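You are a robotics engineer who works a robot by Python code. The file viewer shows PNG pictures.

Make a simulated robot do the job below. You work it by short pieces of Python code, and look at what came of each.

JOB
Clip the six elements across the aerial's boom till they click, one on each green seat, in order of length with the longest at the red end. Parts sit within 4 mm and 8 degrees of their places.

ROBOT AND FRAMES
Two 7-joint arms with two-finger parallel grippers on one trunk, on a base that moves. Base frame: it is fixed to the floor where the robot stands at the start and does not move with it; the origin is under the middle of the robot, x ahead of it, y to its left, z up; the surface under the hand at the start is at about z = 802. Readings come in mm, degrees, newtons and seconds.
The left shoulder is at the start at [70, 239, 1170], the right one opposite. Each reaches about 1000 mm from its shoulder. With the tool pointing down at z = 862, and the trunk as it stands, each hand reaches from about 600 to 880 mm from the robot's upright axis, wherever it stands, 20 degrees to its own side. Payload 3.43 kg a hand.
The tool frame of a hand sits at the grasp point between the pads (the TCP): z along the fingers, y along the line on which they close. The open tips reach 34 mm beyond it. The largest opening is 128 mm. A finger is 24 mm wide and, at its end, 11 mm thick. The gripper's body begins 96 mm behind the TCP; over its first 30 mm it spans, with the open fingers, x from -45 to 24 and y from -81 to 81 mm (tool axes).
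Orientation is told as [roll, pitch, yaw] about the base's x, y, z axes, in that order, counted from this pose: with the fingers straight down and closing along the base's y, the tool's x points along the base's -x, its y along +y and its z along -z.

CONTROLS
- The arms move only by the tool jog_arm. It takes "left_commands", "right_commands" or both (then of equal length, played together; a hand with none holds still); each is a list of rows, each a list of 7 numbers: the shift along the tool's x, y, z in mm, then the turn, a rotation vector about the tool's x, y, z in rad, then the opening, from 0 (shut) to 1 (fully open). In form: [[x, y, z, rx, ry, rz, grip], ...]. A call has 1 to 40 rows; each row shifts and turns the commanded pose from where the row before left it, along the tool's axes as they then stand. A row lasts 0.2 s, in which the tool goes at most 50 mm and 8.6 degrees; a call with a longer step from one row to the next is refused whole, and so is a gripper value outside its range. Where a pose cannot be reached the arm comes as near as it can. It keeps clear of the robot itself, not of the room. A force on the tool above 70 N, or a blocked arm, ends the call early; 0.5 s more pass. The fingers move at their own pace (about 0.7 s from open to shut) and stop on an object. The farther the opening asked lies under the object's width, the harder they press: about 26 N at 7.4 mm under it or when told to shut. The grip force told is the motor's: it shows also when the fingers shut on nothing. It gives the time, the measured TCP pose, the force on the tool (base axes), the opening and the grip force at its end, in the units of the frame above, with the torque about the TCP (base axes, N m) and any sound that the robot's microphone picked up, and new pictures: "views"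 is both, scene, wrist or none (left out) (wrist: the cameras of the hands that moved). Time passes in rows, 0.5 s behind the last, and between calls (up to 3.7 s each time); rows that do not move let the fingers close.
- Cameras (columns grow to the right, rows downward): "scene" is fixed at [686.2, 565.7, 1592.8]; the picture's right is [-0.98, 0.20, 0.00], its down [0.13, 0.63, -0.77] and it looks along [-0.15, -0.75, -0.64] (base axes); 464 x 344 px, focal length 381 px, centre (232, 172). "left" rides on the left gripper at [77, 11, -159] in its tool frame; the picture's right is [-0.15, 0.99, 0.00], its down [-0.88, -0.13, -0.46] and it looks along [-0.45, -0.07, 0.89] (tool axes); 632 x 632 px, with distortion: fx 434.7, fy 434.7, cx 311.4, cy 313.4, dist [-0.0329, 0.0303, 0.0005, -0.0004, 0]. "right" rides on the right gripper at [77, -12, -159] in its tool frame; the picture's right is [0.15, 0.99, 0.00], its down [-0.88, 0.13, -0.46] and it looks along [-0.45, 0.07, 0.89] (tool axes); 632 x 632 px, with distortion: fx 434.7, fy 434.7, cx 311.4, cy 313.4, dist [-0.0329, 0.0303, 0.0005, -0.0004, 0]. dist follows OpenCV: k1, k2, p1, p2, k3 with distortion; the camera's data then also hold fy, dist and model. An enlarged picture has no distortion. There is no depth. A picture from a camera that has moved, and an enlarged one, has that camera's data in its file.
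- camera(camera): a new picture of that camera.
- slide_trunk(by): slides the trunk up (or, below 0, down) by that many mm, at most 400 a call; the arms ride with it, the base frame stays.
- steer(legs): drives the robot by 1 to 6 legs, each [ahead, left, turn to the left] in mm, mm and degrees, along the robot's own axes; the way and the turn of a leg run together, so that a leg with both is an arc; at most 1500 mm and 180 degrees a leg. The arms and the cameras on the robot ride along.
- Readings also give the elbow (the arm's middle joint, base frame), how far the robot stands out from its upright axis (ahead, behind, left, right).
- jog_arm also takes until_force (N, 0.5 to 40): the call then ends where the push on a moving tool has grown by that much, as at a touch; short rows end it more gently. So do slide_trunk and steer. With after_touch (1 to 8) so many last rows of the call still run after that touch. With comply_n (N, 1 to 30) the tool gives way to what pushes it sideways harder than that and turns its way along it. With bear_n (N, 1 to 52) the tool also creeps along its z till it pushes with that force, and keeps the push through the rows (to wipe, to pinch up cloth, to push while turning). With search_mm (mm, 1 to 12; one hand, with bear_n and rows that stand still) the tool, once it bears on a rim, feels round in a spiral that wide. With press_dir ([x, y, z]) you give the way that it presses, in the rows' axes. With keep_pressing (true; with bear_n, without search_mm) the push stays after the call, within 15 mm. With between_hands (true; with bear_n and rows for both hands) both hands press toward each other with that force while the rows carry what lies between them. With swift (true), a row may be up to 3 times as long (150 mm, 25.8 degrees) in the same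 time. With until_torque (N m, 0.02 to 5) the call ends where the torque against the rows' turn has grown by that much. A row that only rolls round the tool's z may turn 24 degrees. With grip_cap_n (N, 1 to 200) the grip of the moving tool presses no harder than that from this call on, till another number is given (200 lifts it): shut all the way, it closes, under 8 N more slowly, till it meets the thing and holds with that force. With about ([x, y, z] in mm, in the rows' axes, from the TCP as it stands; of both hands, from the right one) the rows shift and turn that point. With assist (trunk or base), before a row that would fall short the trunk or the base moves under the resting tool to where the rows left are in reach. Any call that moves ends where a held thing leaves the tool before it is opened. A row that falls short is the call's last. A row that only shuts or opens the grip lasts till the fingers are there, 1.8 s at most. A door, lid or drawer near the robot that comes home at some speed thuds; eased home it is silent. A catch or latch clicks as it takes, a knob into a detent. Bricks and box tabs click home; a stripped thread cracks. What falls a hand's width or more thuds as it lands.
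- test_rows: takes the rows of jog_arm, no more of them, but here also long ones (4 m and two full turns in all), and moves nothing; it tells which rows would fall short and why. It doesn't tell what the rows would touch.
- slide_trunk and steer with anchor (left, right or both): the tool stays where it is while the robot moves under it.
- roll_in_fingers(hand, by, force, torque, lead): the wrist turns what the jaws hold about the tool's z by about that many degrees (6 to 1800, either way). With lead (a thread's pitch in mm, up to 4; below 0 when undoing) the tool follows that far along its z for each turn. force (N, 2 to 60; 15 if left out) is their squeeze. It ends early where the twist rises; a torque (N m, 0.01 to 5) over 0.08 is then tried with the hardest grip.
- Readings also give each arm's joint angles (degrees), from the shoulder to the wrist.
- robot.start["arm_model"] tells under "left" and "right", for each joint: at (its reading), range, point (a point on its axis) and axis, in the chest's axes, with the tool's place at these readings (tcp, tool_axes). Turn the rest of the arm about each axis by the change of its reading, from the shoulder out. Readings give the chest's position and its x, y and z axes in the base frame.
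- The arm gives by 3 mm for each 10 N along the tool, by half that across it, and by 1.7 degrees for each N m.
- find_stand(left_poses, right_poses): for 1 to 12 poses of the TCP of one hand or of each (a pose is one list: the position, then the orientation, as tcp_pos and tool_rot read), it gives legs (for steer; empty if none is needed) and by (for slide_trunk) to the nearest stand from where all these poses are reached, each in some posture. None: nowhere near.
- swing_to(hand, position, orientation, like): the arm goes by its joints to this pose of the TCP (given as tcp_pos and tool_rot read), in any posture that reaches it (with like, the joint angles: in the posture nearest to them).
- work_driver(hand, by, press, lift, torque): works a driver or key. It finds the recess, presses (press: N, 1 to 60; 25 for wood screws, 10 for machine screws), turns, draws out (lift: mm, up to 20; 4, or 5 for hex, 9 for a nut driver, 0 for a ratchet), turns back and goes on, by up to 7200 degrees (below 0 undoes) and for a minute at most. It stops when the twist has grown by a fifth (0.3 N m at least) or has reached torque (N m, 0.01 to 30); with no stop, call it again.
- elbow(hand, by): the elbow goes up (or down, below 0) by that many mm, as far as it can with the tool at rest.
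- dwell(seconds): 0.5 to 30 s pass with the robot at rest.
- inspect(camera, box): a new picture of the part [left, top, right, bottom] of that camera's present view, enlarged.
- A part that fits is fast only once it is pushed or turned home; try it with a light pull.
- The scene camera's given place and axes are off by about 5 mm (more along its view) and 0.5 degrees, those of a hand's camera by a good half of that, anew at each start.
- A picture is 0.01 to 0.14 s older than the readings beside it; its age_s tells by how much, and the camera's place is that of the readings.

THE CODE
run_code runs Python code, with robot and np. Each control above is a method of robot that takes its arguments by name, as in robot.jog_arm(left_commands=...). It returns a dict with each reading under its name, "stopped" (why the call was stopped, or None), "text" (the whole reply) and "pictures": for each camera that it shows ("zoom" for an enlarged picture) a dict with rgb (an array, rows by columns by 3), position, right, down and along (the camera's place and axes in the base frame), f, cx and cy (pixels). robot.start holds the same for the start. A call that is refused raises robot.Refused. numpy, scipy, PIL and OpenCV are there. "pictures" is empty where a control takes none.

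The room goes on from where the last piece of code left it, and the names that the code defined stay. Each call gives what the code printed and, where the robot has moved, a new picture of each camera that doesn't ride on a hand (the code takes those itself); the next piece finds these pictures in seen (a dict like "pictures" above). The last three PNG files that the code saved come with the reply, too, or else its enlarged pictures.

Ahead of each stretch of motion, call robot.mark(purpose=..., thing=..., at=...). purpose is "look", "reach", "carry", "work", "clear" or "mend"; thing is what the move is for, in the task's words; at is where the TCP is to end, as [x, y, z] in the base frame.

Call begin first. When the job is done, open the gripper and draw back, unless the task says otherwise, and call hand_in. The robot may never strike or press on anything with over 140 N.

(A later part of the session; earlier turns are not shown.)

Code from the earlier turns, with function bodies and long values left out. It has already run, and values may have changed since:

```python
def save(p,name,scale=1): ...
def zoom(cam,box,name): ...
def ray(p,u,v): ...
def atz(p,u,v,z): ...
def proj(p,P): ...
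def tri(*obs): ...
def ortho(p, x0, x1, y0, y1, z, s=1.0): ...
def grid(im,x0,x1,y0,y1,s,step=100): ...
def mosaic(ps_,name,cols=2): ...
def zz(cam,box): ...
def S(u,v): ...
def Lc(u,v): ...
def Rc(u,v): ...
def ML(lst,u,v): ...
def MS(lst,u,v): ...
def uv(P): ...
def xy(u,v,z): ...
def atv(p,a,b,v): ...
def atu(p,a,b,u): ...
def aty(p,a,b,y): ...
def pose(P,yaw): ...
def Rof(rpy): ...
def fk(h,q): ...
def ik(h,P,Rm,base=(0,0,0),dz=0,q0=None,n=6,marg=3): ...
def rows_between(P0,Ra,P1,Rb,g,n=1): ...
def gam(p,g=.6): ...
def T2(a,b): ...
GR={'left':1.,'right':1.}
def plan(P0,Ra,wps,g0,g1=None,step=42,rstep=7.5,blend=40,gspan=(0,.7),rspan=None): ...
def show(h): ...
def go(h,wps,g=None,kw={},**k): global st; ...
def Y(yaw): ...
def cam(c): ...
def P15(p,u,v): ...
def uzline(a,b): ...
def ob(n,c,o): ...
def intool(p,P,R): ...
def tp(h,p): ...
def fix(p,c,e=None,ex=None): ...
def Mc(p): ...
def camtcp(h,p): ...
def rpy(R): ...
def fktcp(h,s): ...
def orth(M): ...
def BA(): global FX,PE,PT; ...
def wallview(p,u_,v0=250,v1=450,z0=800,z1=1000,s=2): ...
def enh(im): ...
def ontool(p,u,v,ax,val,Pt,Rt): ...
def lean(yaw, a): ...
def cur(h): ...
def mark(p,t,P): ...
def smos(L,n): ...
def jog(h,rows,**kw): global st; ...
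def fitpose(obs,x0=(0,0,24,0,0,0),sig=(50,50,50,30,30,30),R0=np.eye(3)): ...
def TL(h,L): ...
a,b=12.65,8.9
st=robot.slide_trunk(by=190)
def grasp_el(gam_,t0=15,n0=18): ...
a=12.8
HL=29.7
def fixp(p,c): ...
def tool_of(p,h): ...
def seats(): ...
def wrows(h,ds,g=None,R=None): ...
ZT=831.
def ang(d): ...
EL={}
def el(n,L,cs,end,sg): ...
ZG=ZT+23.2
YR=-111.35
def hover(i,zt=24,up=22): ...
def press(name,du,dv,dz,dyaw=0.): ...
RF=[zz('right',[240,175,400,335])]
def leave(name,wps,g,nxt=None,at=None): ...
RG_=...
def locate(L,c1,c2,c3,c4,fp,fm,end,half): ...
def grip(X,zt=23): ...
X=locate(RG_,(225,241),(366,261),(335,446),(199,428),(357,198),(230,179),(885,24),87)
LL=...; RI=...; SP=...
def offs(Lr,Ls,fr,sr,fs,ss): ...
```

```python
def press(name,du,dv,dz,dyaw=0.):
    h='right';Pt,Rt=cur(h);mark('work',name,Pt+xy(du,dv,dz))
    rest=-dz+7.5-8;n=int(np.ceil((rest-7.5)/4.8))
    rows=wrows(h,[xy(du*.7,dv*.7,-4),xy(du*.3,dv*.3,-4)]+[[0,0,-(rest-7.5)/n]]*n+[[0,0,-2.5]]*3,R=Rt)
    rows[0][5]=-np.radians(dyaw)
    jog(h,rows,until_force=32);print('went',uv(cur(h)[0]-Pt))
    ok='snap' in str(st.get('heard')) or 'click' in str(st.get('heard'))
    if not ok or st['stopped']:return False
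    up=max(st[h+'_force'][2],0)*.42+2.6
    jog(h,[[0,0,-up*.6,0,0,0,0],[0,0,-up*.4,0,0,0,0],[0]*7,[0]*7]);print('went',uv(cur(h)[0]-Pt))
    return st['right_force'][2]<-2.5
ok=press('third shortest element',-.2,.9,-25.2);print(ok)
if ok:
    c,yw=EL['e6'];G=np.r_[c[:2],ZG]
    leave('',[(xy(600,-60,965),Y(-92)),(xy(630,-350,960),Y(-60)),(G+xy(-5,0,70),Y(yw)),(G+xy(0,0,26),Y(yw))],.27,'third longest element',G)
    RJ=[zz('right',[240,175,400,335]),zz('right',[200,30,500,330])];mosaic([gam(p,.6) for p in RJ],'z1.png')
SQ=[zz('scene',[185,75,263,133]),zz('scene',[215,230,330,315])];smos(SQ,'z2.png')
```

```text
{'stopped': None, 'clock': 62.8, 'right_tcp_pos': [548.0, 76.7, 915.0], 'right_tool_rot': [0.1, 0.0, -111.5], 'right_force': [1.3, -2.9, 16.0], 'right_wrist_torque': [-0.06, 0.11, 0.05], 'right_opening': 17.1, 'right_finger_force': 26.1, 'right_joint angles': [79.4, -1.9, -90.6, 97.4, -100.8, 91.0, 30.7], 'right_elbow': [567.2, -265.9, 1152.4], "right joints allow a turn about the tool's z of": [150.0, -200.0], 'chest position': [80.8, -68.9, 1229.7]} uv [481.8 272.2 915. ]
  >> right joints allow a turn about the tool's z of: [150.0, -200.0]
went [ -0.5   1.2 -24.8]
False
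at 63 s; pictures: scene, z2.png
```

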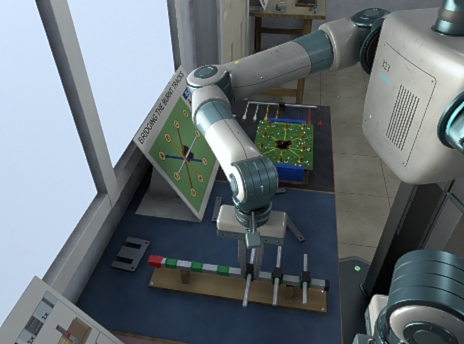

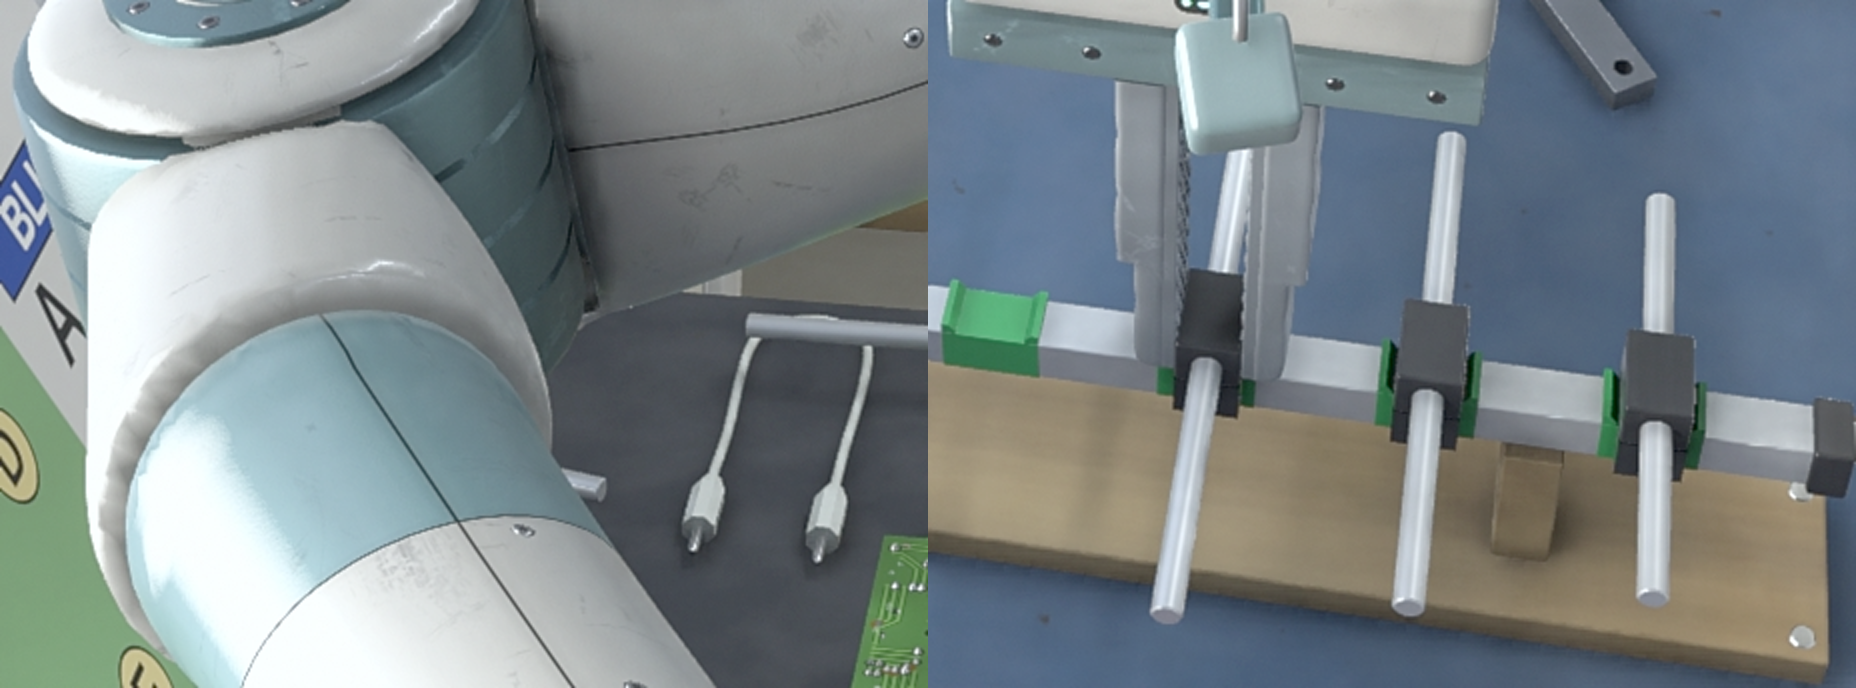

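```python
RK=[zz('right',[240,175,400,335]),RF[0]];mosaic([gam(p,.6) for p in RK],'z1.png')
SR=[zz('scene',[225,245,303,303])];smos(SR,'z2.png')
LM=[zz('left',[0,370,106,476])];mosaic([gam(p,.7) for p in LM],'z3.png',1)
```

```text
at 63 s; pictures: z1.png, z2.png, z3.png
```

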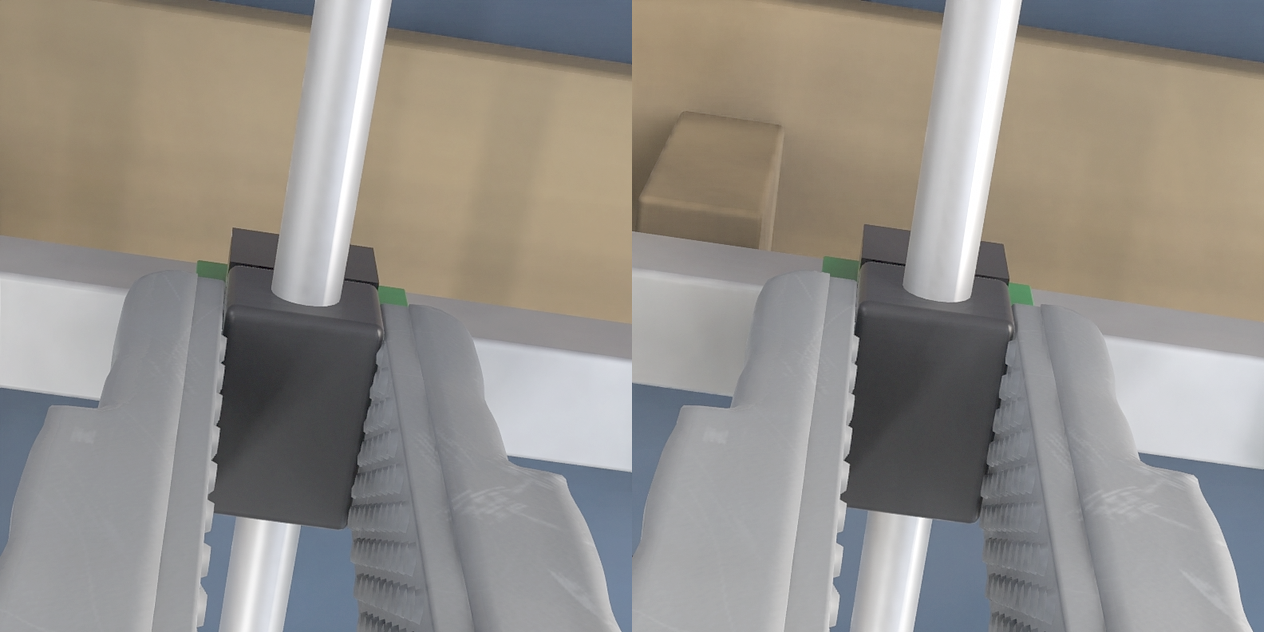

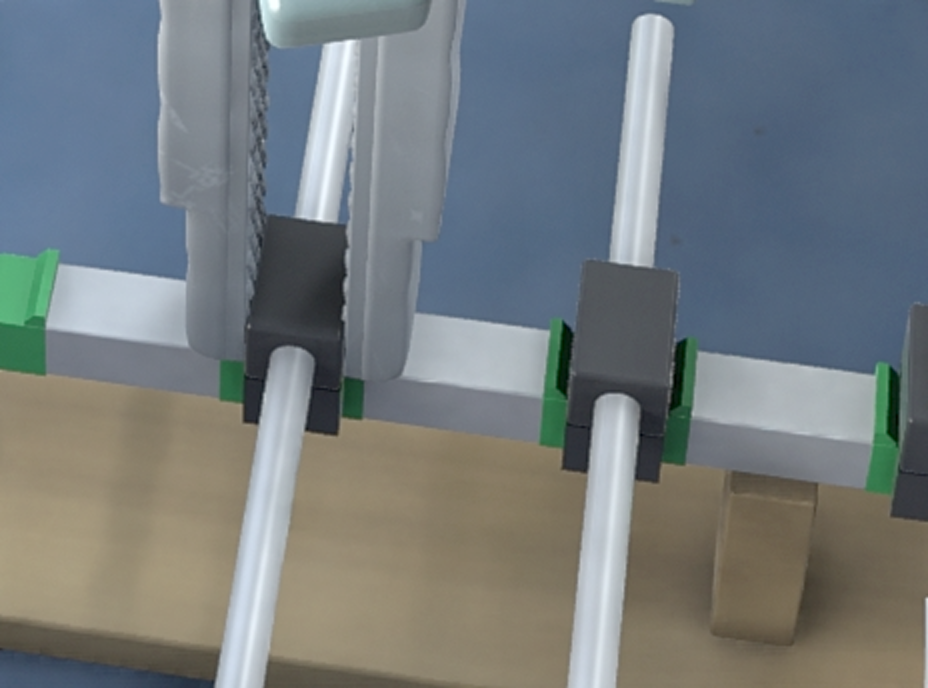

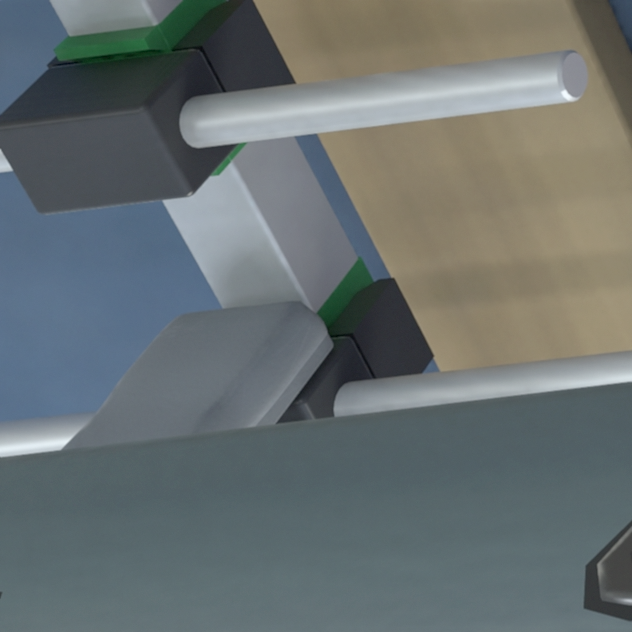

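```python
jog('right',[[0,0,1.7,0,0,0,0]]*3,until_force=18)
RK=[zz('right',[240,175,400,335]),RK[0]];mosaic([gam(p,.6) for p in RK],'z1.png')
```

```text
{'stopped': None, 'clock': 63.7, 'right_tcp_pos': [548.1, 76.7, 915.0], 'right_tool_rot': [0.0, 0.0, -111.5], 'right_force': [-0.6, -4.3, 29.7], 'right_wrist_torque': [-0.09, 0.23, -0.05], 'right_opening': 17.1, 'right_finger_force': 25.7, 'right_joint angles': [79.4, -1.9, -90.6, 97.0, -100.7, 91.0, 30.4], 'right_elbow': [567.1, -260.7, 1151.5], "right joints allow a turn about the tool's z of": [150.0, -200.0], 'chest position': [79.2, -69.3, 1230.4]} uv [481.9 272.2 915. ]
  >> right joints allow a turn about the tool's z of: [150.0, -200.0]
at 64 s; pictures: scene, z1.png
```

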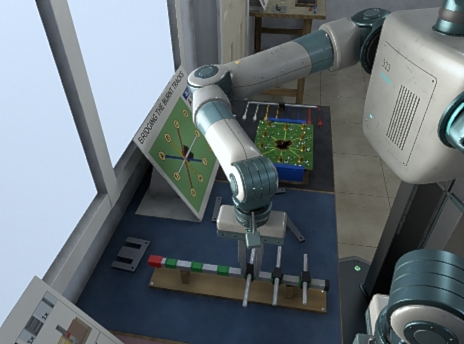

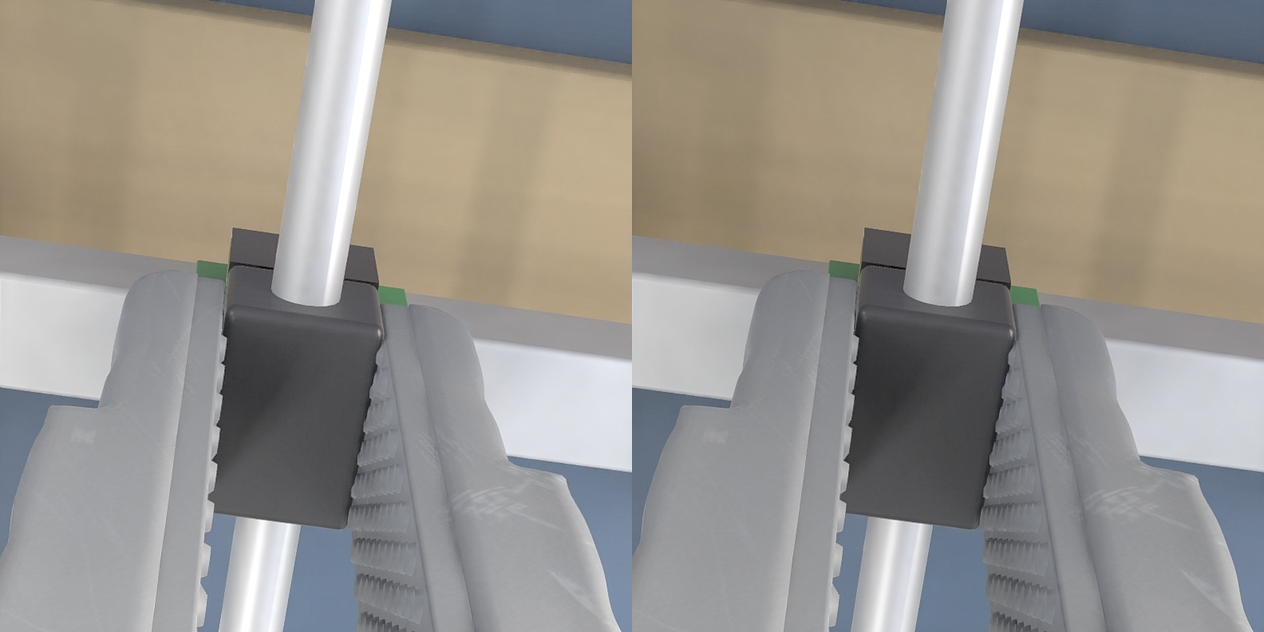

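```python
Pt,Rt=cur('right');mark('mend','third shortest element',Pt+[0,0,3])
jog('right',[[0,0,-11,0,0,0,0],[0,0,0,0,0,0,.2],[0,0,-4.3,0,0,0,.2],[0,0,0,0,0,0,.2],[0]*7]);print(uv(cur('right')[0]-Pt))
mark('work','third shortest element',Pt+[0,0,2.5])
jog('right',[[0,0,2.4,0,0,0,0]]*4,until_force=30);print(uv(cur('right')[0]-Pt))
RK=[zz('right',[240,175,400,335]),RK[0]];mosaic([gam(p,.6) for p in RK],'z1.png')
```

```text
{'stopped': None, 'clock': 65.4, 'right_tcp_pos': [547.4, 76.4, 917.9], 'right_tool_rot': [0.1, -0.1, -111.6], 'right_force': [2.2, -1.0, 0.3], 'right_mean force': [1.06, -0.54, 0.65], 'right_wrist_torque': [-0.04, -0.06, 0.01], 'right_opening': 16.9, 'right_finger_force': 26.4, 'right_joint angles': [79.8, -2.0, -90.4, 97.6, -100.4, 91.3, 31.0], 'right_elbow': [568.5, -264.9, 1152.3], "right joints allow a turn about the tool's z of": [150.0, -200.0], 'chest position': [81.7, -67.6, 1229.0]} uv [481.3 271.7 917.9]
  >> right joints allow a turn about the tool's z of: [150.0, -200.0]
[-0.6  0.1  3.3]
{'stopped': None, 'clock': 66.5, 'right_tcp_pos': [548.7, 76.0, 916.0], 'right_tool_rot': [0.2, 0.0, -111.5], 'right_force': [2.4, -3.6, 20.5], 'right_wrist_torque': [-0.15, -0.01, 0.03], 'right_opening': 16.9, 'right_finger_force': 25.9, 'right_joint angles': [79.6, -2.0, -90.6, 97.2, -100.6, 91.2, 30.6], 'right_elbow': [566.9, -260.9, 1150.9], "right joints allow a turn about the tool's z of": [150.0, -200.0], 'chest position': [79.9, -69.2, 1229.7], 'heard': 'snap'} uv [482.7 271.8 916. ]
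  >> right joints allow a turn about the tool's z of: [150.0, -200.0]
  >> heard: snap
[-0.1 -0.2  1.1]
at 67 s; pictures: scene, z1.png
```

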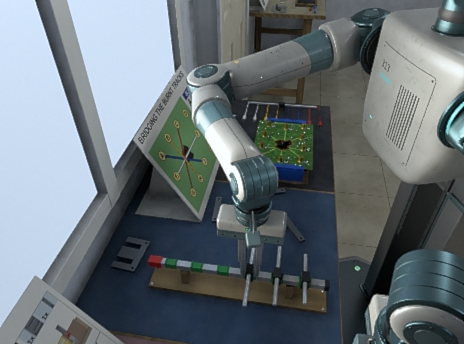

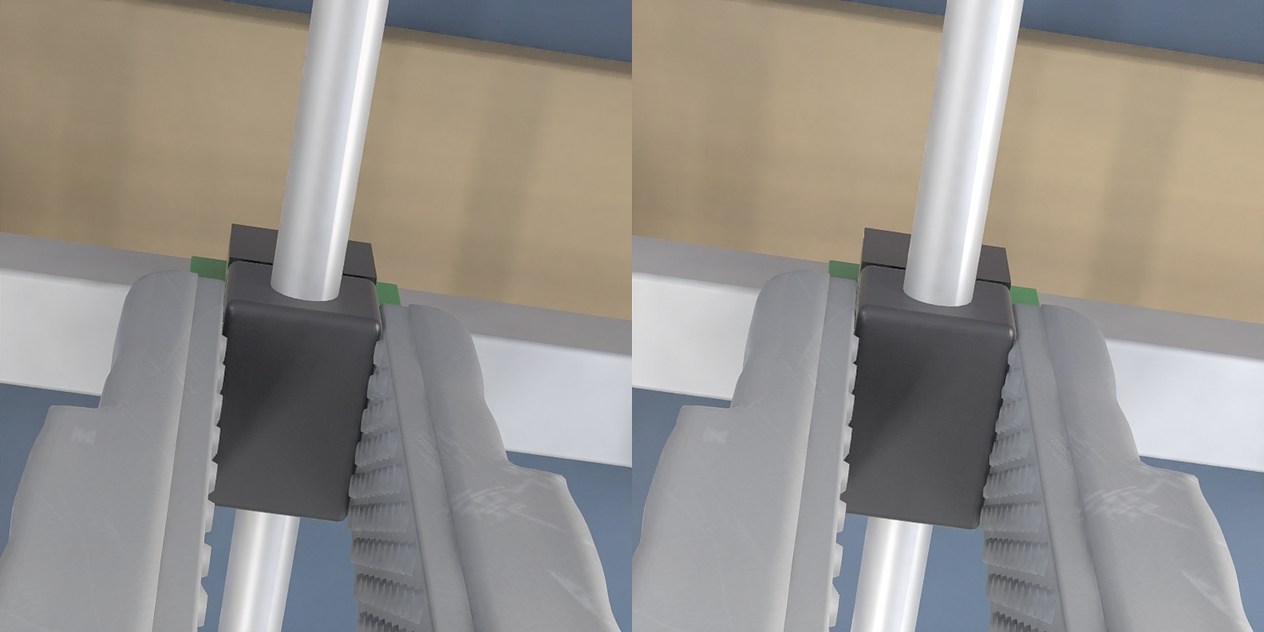

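```python
up=20.5*.42+2.4
jog('right',[[0,0,-up*.6,0,0,0,0],[0,0,-up*.4,0,0,0,0],[0]*7,[0]*7]);print(uv(cur('right')[0]-Pt))
if st['right_force'][2]<-2.5:
    c,yw=EL['e6'];G=np.r_[c[:2],ZG+1.6]
    leave('',[(xy(600,-60,965),Y(-92)),(xy(630,-350,960),Y(-60)),(G+xy(-5,0,70),Y(yw)),(G+xy(0,0,22),Y(yw))],.27,'third longest element',G)
    RJ=[zz('right',[240,175,400,335]),zz('right',[200,30,500,330])];mosaic([gam(p,.6) for p in RJ],'z1.png')
SQ=[zz('scene',[185,75,263,133]),zz('scene',[215,230,330,315])];smos(SQ,'z2.png')
```

```text
{'stopped': None, 'clock': 67.4, 'right_tcp_pos': [548.8, 76.1, 916.0], 'right_tool_rot': [0.2, -0.1, -111.5], 'right_force': [3.6, -1.3, 0.8], 'right_mean force': [2.11, -1.6, -0.09], 'right_wrist_torque': [-0.02, -0.11, 0.07], 'right_opening': 16.9, 'right_finger_force': 25.9, 'right_joint angles': [79.8, -1.9, -90.5, 97.6, -100.5, 91.3, 31.0], 'right_elbow': [568.7, -266.9, 1152.7], "right joints allow a turn about the tool's z of": [150.0, -200.0], 'chest position': [81.9, -67.0, 1230.5]} uv [482.7 271.9 916. ]
  >> right joints allow a turn about the tool's z of: [150.0, -200.0]
[-0.  -0.1  1.1]
at 67 s; pictures: scene, z2.png
```

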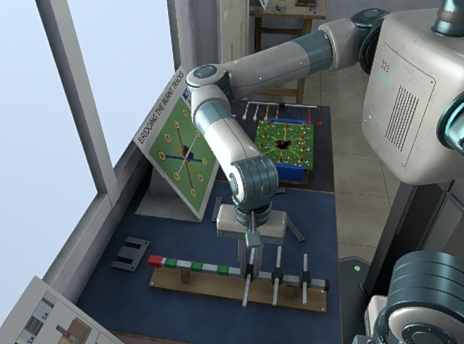

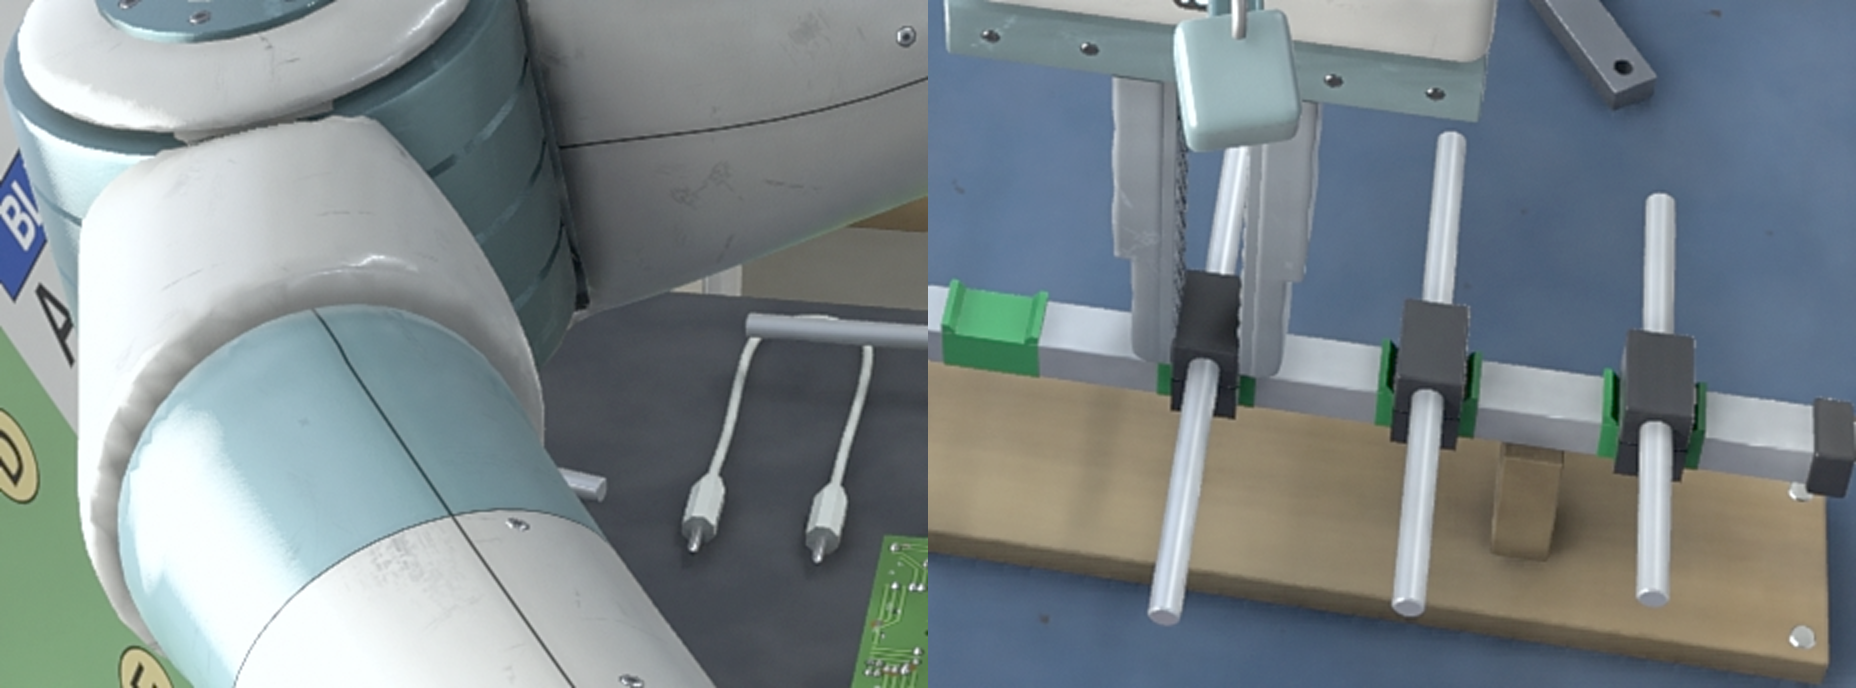

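```python
jog('right',[[0,0,-2.8,0,0,0,0],[0]*7,[0]*7]);print(uv(cur('right')[0]-Pt))
if st['right_mean force'][2]<-2.5:
    c,yw=EL['e6'];G=np.r_[c[:2],ZG+1.6]
    leave('',[(xy(600,-60,965),Y(-92)),(xy(630,-350,960),Y(-60)),(G+xy(-5,0,70),Y(yw)),(G+xy(0,0,22),Y(yw))],.27,'third longest element',G)
    RJ=[zz('right',[240,175,400,335]),zz('right',[200,30,500,330])];mosaic([gam(p,.6) for p in RJ],'z1.png')
SQ=[zz('scene',[185,75,263,133]),zz('scene',[215,230,330,315])];smos(SQ,'z2.png')
```

```text
{'stopped': None, 'clock': 68.3, 'right_tcp_pos': [547.7, 75.8, 921.9], 'right_tool_rot': [0.0, -0.1, -111.6], 'right_force': [0.3, 0.4, 0.3], 'right_mean force': [0.32, 0.16, -0.25], 'right_wrist_torque': [0.03, -0.02, -0.02], 'right_opening': 16.9, 'right_finger_force': 26.2, 'right_joint angles': [80.0, -1.9, -90.1, 97.6, -99.9, 91.5, 30.9], 'right_elbow': [569.6, -260.6, 1152.6], "right joints allow a turn about the tool's z of": [150.0, -200.0], 'chest position': [81.3, -67.1, 1230.9], 'heard': 'pop'} uv [481.8 271.3 921.9]
  >> right joints allow a turn about the tool's z of: [150.0, -200.0]
  >> heard: pop
[-0.2  0.2  6.4]
at 68 s; pictures: scene, z2.png
```

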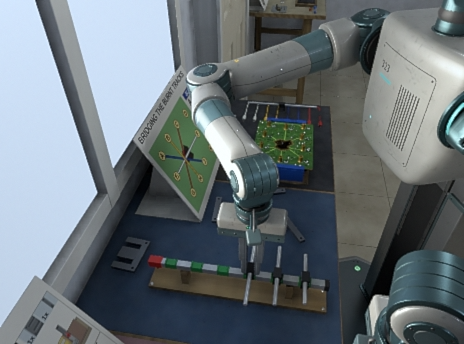

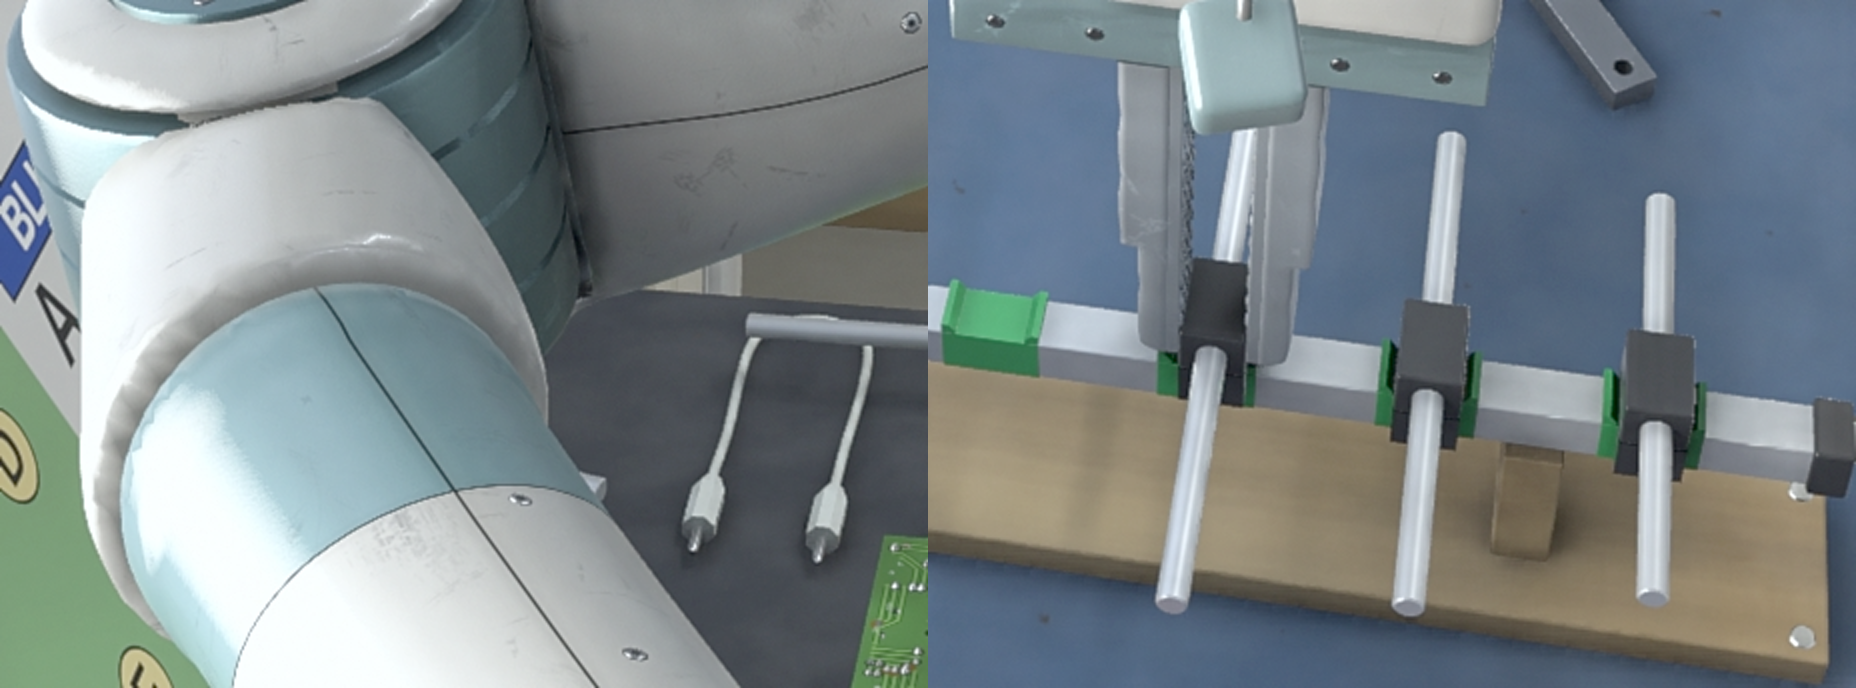

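```python
Pt,Rt=cur('right');mark('mend','third shortest element',Pt+[0,0,14])
jog('right',wrows('right',[[0,0,7],xy(.8,0,7)]))
RK=[zz('right',[240,175,400,335])];mosaic([gam(p,.6) for p in RK],'z1.png',1)
SP=[zz('scene',[210,230,288,288])];smos(SP,'z2.png')
print(uv(cur('right')[0]))
```

```text
{'stopped': None, 'clock': 69.1, 'right_tcp_pos': [547.3, 76.7, 936.7], 'right_tool_rot': [0.1, -0.1, -111.6], 'right_force': [-0.5, 0.1, -0.7], 'right_wrist_torque': [-0.02, -0.03, 0.03], 'right_opening': 16.9, 'right_finger_force': 25.7, 'right_joint angles': [81.1, -1.9, -89.1, 98.1, -98.8, 92.4, 31.3], 'right_elbow': [567.1, -263.2, 1161.5], "right joints allow a turn about the tool's z of": [150.0, -200.0], 'chest position': [81.4, -67.1, 1230.8]} uv [481.1 271.9 936.7]
  >> right joints allow a turn about the tool's z of: [150.0, -200.0]
[480.4 272.8 936.6]
at 69 s; pictures: scene, z1.png, z2.png
```

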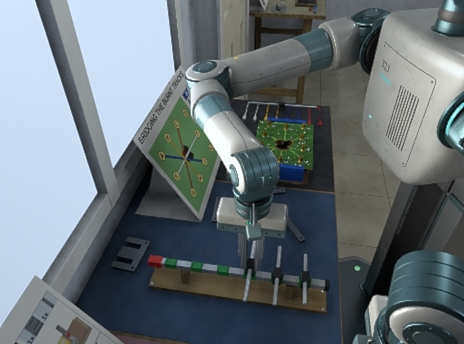

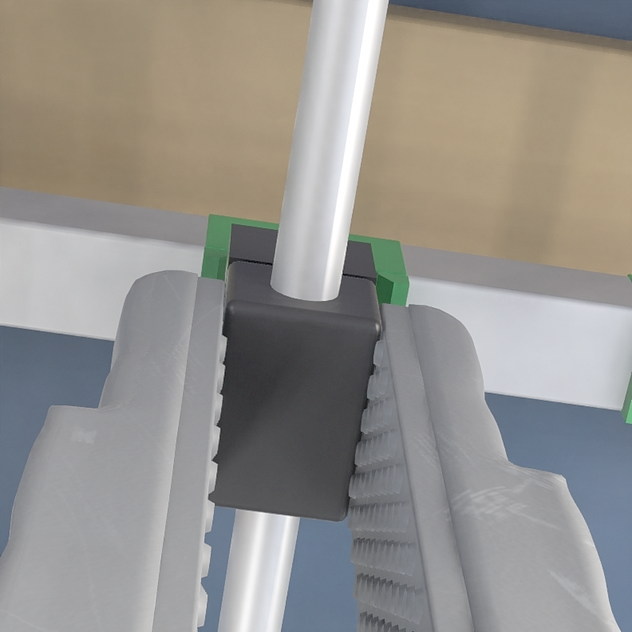

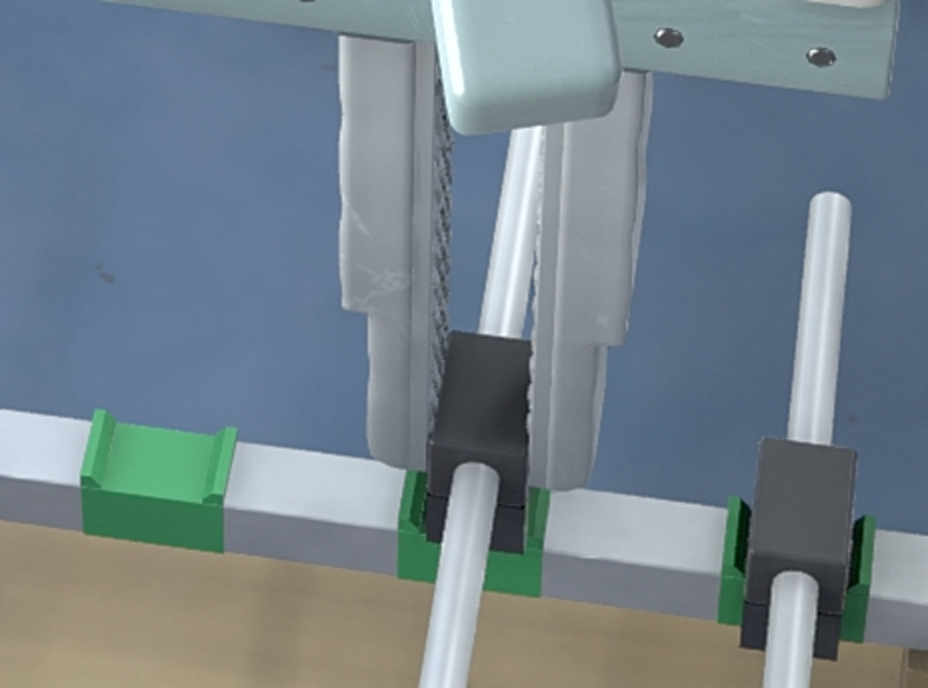

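```python
d=offs(RK,SP,[(231,223),(371,243)],[(209,214),(402,241)],[(523,554),(426,541)],[(542,597),(398,578)])
def press(name,du,dv,dz,dyaw=0.,over=9):
    h='right';Pt,Rt=cur(h);mark('work',name,Pt+xy(du,dv,dz))
    rest=-dz+over-8;n=int(np.ceil((rest-9)/4.8))
    rows=wrows(h,[xy(du*.7,dv*.7,-4),xy(du*.3,dv*.3,-4)]+[[0,0,-(rest-9)/n]]*n+[[0,0,-3]]*3,R=Rt)
    rows[0][5]=-np.radians(dyaw)
    jog(h,rows,until_force=35);print('went',uv(cur(h)[0]-Pt))
    ok='snap' in str(st.get('heard')) or 'click' in str(st.get('heard'))
    if not ok or st['stopped']:return False
    up=max(st[h+'_force'][2],0)*.38+4.8
    jog(h,[[0,0,-up*.6,0,0,0,0],[0,0,-up*.4,0,0,0,0],[0]*7,[0]*7]);print('went',uv(cur(h)[0]-Pt))
    return st['right_force'][2]<-4 and not st.get('heard')
ok=press('third shortest element',d[0],d[1]-.3,-20.6,.2);print(ok)
```

```text
hand cam [  1.7  -0.5 -21.3] tcp [480.4 272.8 936.6] [0.03, -0.09, -111.56]
scene [  1.2  -0.8 -21.3]
{'stopped': None, 'clock': 70.9, 'right_tcp_pos': [550.2, 75.9, 916.6], 'right_tool_rot': [0.1, 0.0, -111.4], 'right_force': [-1.8, -0.6, 23.9], 'right_wrist_torque': [0.0, 0.08, 0.0], 'right_opening': 17.0, 'right_finger_force': 25.8, 'right_joint angles': [79.6, -1.8, -90.5, 97.1, -100.5, 90.9, 30.3], 'right_elbow': [570.3, -264.8, 1154.3], "right joints allow a turn about the tool's z of": [150.0, -200.0], 'chest position': [77.9, -67.6, 1229.8], 'heard': 'snap'} uv [484.1 272.3 916.6]
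  >> right joints allow a turn about the tool's z of: [150.0, -200.0]
  >> heard: snap
went [  1.3  -0.1 -20.4]
{'stopped': None, 'clock': 71.8, 'right_tcp_pos': [550.2, 75.9, 916.1], 'right_tool_rot': [0.0, 0.1, -111.4], 'right_force': [-1.9, 1.5, -7.1], 'right_mean force': [-2.39, 2.24, -6.06], 'right_wrist_torque': [0.07, -0.06, -0.02], 'right_opening': 16.6, 'right_finger_force': 26.0, 'right_joint angles': [79.7, -1.6, -90.5, 97.8, -100.5, 90.9, 30.7], 'right_elbow': [568.2, -265.6, 1156.6], "right joints allow a turn about the tool's z of": [150.0, -200.0], 'chest position': [81.7, -67.5, 1230.1]} uv [484.1 272.3 916.1]
  >> right joints allow a turn about the tool's z of: [150.0, -200.0]
went [  1.4  -0.5 -20.5]
True
at 72 s; pictures: scene
```

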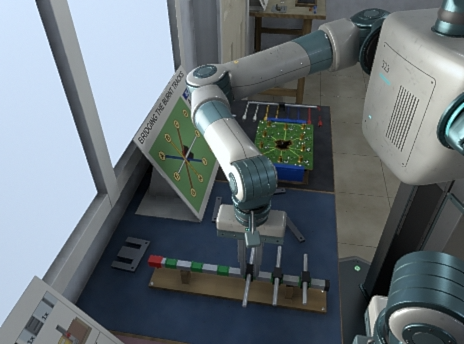

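```python
jog('right',[[0,0,-1.4,0,0,0,0],[0]*7,[0]*7])
if st['right_mean force'][2]<-5 and not st.get('heard'):
    c,yw=EL['e6'];G=np.r_[c[:2],ZG+1.6]
    leave('',[(xy(600,-60,965),Y(-92)),(xy(630,-350,960),Y(-60)),(G+xy(-5,0,70),Y(yw)),(G+xy(0,0,20),Y(yw))],.27,'third longest element',G)
    RJ=[zz('right',[240,175,400,335]),zz('right',[200,30,500,330])];mosaic([gam(p,.6) for p in RJ],'z1.png')
SQ=[zz('scene',[185,75,263,133]),zz('scene',[215,230,330,315])];smos(SQ,'z2.png')
```

```text
{'stopped': None, 'clock': 72.5, 'right_tcp_pos': [549.7, 74.9, 921.3], 'right_tool_rot': [0.0, 0.3, -111.5], 'right_force': [0.7, 1.6, 0.1], 'right_mean force': [-0.46, 2.11, -2.81], 'right_wrist_torque': [0.07, -0.01, -0.03], 'right_opening': 16.6, 'right_finger_force': 25.9, 'right_joint angles': [80.0, -1.5, -90.1, 97.9, -100.2, 91.1, 30.6], 'right_elbow': [569.6, -266.2, 1152.6], "right joints allow a turn about the tool's z of": [150.0, -200.0], 'chest position': [80.9, -68.1, 1231.4], 'heard': 'pop'} uv [484.  271.2 921.3]
  >> right joints allow a turn about the tool's z of: [150.0, -200.0]
  >> heard: pop
at 73 s; pictures: scene, z2.png
```

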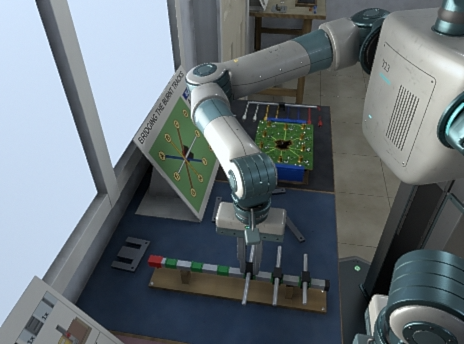

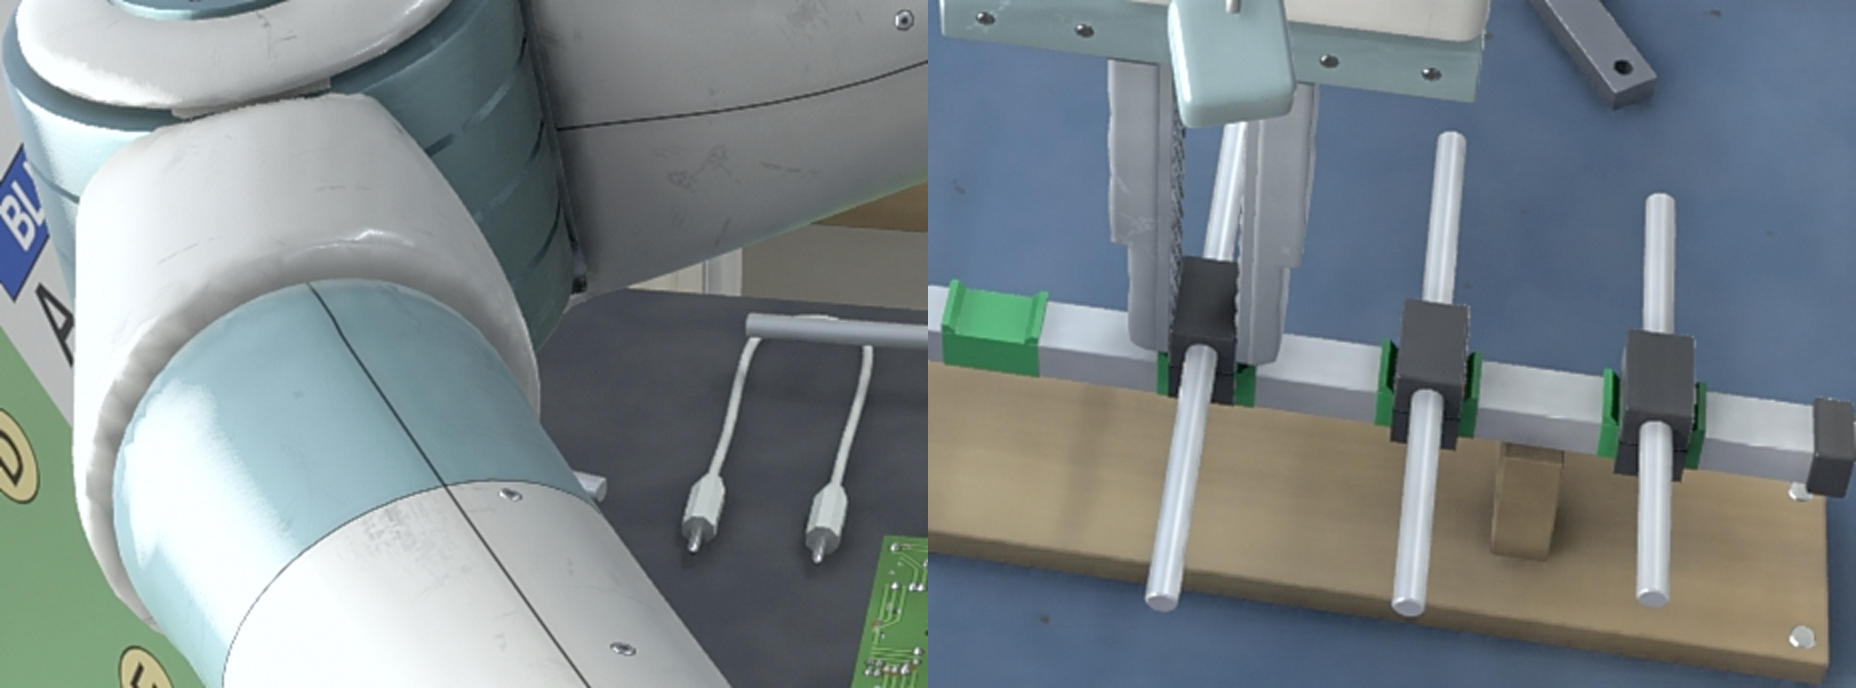

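```python
Pt,Rt=cur('right');mark('mend','third shortest element',Pt+[0,0,13])
jog('right',wrows('right',[[0,0,7],xy(0,.4,6)]))
P2=cur('right')[0];print(uv(P2))
RK=[zz('right',[240,175,400,335])];mosaic([gam(p,.6) for p in RK],'z1.png',1)
SP=[zz('scene',[210,230,288,288])];smos(SP,'z2.png')
```

```text
{'stopped': None, 'clock': 73.3, 'right_tcp_pos': [549.4, 74.9, 932.5], 'right_tool_rot': [-0.1, 0.1, -111.4], 'right_force': [-0.2, -0.2, -0.4], 'right_wrist_torque': [0.0, -0.01, -0.01], 'right_opening': 16.6, 'right_finger_force': 25.9, 'right_joint angles': [81.0, -1.7, -89.3, 98.0, -99.1, 92.0, 30.9], 'right_elbow': [567.8, -264.1, 1164.3], "right joints allow a turn about the tool's z of": [150.0, -200.0], 'chest position': [80.9, -68.2, 1231.2]} uv [483.7 271.  932.5]
  >> right joints allow a turn about the tool's z of: [150.0, -200.0]
[482.8 271.8 932.7]
at 73 s; pictures: scene, z1.png, z2.png
```

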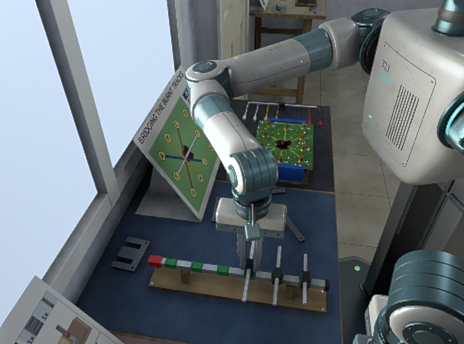

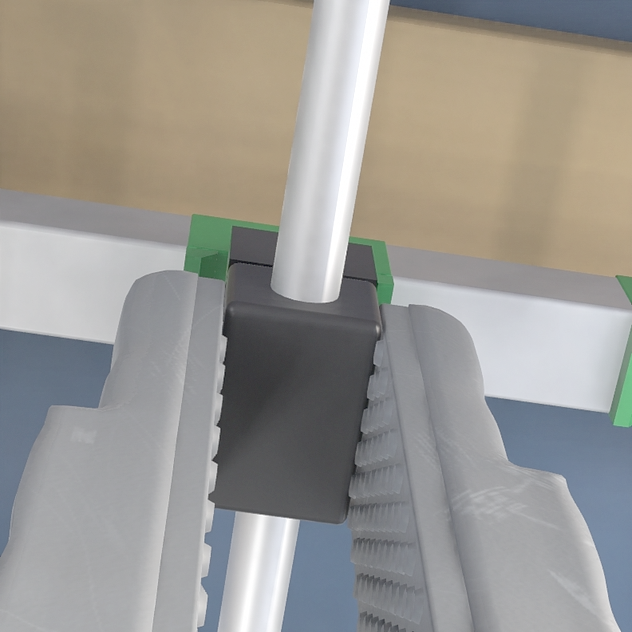

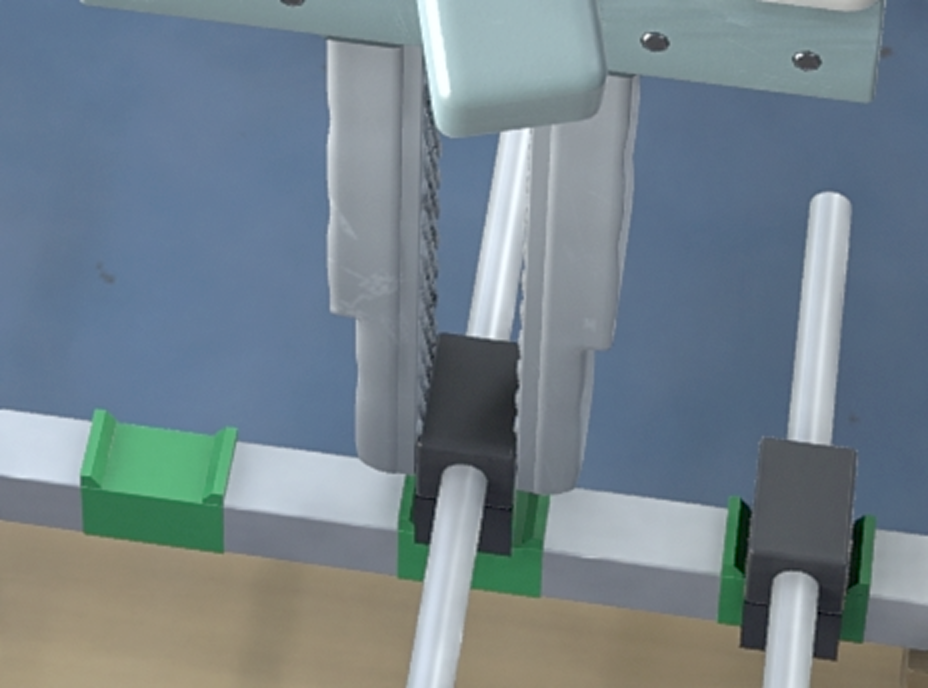

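```python
d=offs(RK,SP,[(232,225),(372,245)],[(192,213),(386,241)],[(511,555),(414,543)],[(542,597),(398,578)])
def press(name,du,dv,dz,dyaw=0.,over=10):
    h='right';Pt,Rt=cur(h);mark('work',name,Pt+xy(du,dv,dz))
    rest=-dz+over-8;n=int(np.ceil((rest-9)/4.8))
    rows=wrows(h,[xy(du*.7,dv*.7,-4),xy(du*.3,dv*.3,-4)]+[[0,0,-(rest-9)/n]]*n+[[0,0,-3]]*3,R=Rt)
    rows[0][5]=-np.radians(dyaw)
    jog(h,rows,until_force=40);w=uv(cur(h)[0]-Pt);print('went',w)
    ok='snap' in str(st.get('heard')) or 'click' in str(st.get('heard'))
    if not ok or st['stopped']:return False
    up=min(max(st[h+'_force'][2],0)*.38+4.,(-dz+over+w[2])+4.2)
    jog(h,[[0,0,-up*.5,0,0,0,0],[0,0,-up*.35,0,0,0,0],[0,0,-up*.15,0,0,0,0],[0]*7,[0]*7]);print('went',uv(cur(h)[0]-Pt),up)
    return st['right_force'][2]<-2 and not st.get('heard')
ok=press('third shortest element',-.7,.2,-16.8,0,over=12.5);print(ok)
RK=[zz('right',[240,175,400,335])];mosaic([gam(p,.6) for p in RK],'z1.png',1)
```

```text
hand cam [ -0.9   0.7 -17.4] tcp [482.8 271.8 932.7] [-0.02, 0.07, -111.39]
scene [ -1.2   1.1 -17.4]
{'stopped': None, 'clock': 75.2, 'right_tcp_pos': [548.9, 76.2, 916.9], 'right_tool_rot': [-0.1, 0.2, -111.4], 'right_force': [-1.3, -1.5, 23.0], 'right_wrist_torque': [0.0, 0.09, 0.02], 'right_opening': 16.6, 'right_finger_force': 25.7, 'right_joint angles': [79.5, -1.8, -90.6, 97.1, -100.6, 90.8, 30.2], 'right_elbow': [564.6, -264.4, 1151.2], "right joints allow a turn about the tool's z of": [150.0, -200.0], 'chest position': [79.3, -68.9, 1230.6], 'heard': 'snap'} uv [482.8 272.1 916.9]
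  >> right joints allow a turn about the tool's z of: [150.0, -200.0]
  >> heard: snap
went [ -0.9   0.3 -15.5]
{'stopped': None, 'clock': 76.2, 'right_tcp_pos': [548.8, 76.2, 916.9], 'right_tool_rot': [-0.1, 0.2, -111.4], 'right_force': [1.1, 2.9, -3.5], 'right_mean force': [0.16, 2.31, -2.62], 'right_wrist_torque': [0.06, -0.05, 0.02], 'right_opening': 16.6, 'right_finger_force': 26.4, 'right_joint angles': [79.7, -1.6, -90.5, 97.8, -100.6, 90.8, 30.7], 'right_elbow': [568.7, -263.4, 1152.9], "right joints allow a turn about the tool's z of": [150.0, -200.0], 'chest position': [80.8, -67.4, 1228.8]} uv [482.7 272.  916.9]
  >> right joints allow a turn about the tool's z of: [150.0, -200.0]
went [ -0.9   0.2 -15.5] 12.74
True
at 76 s; pictures: scene, z1.png
```

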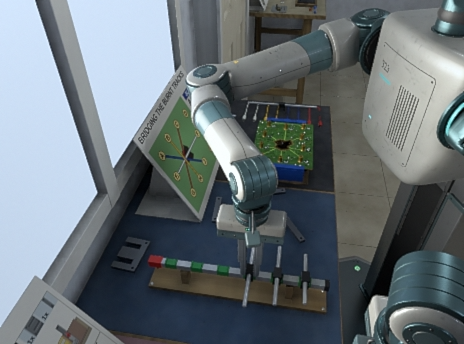

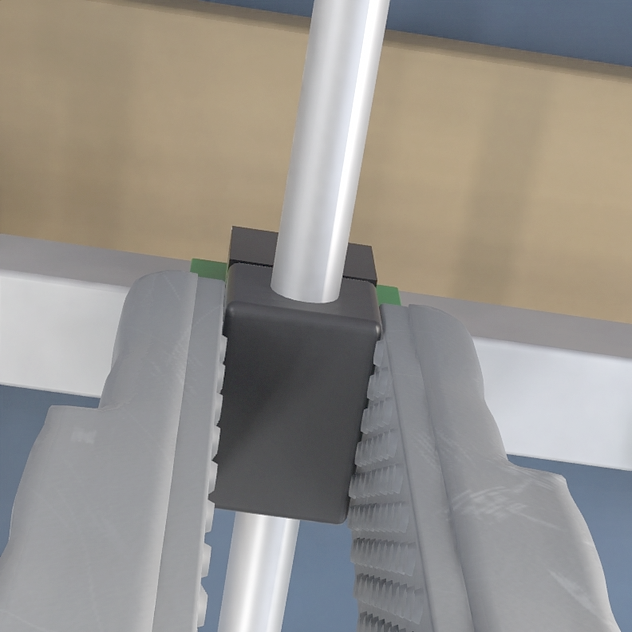

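```python
def leave(name,wps,g,nxt=None,at=None):
    h='right';Pt,Rt=cur(h)
    pre=[[0,0,2.,0,0,0,g]]
    rows=pre+plan(Pt,Rt,[(Pt+[0,0,58],Rt)]+wps,g,g,blend=60,step=46)
    rows=[[float(x) for x in r] for r in rows]
    t=robot.test_rows(right_commands=rows)['text']
    if 'every row' not in t: raise RuntimeError(t)
    mark('clear',name,Pt if nxt else wps[-1][0])
    if nxt:
        jog(h,rows[:1]);mark('reach',nxt,at);jog(h,rows[1:])
    else: jog(h,rows)
def show(h):
    print({k.replace(h+'_',''):v for k,v in st.items() if k in('stopped','clock','heard') or (k.startswith(h+'_') and 'elbow' not in k)},'uv',uv(st[h+'_tcp_pos']))
c,yw=EL['e6'];G=np.r_[c[:2],ZG+1.6]
leave('third shortest element',[(xy(600,-60,965),Y(-92)),(xy(630,-350,960),Y(-60)),(G+xy(-5,0,70),Y(yw)),(G+xy(0,0,20),Y(yw))],.27,'third longest element',G)
RJ=[zz('right',[240,175,400,335]),zz('right',[200,30,500,330])];mosaic([gam(p,.6) for p in RJ],'z1.png')
SQ=[zz('scene',[185,75,263,133]),zz('scene',[215,230,330,315])];smos(SQ,'z2.png')
```

```text
{'stopped': None, 'clock': 77.0, 'tcp_pos': [548.8, 76.2, 916.9], 'tool_rot': [-0.1, 0.1, -111.4], 'force': [-1.0, 0.0, 0.8], 'wrist_torque': [-0.04, -0.05, -0.03], 'opening': 34.7, 'finger_force': 0.1, 'joint angles': [79.7, -1.7, -90.5, 97.6, -100.5, 90.9, 30.7]} uv [482.7 272.  916.9]
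{'stopped': None, 'clock': 82.8, 'tcp_pos': [510.2, -709.3, 875.5], 'tool_rot': [-0.1, -0.2, -35.5], 'force': [-0.6, 0.5, 0.6], 'wrist_torque': [-0.01, 0.02, -0.01], 'opening': 34.7, 'finger_force': 0.0, 'joint angles': [67.7, 88.7, -85.8, 99.3, -93.9, 72.1, -133.1]} uv [ 734.7 -473.   875.5]
at 83 s; pictures: scene, z1.png, z2.png
```

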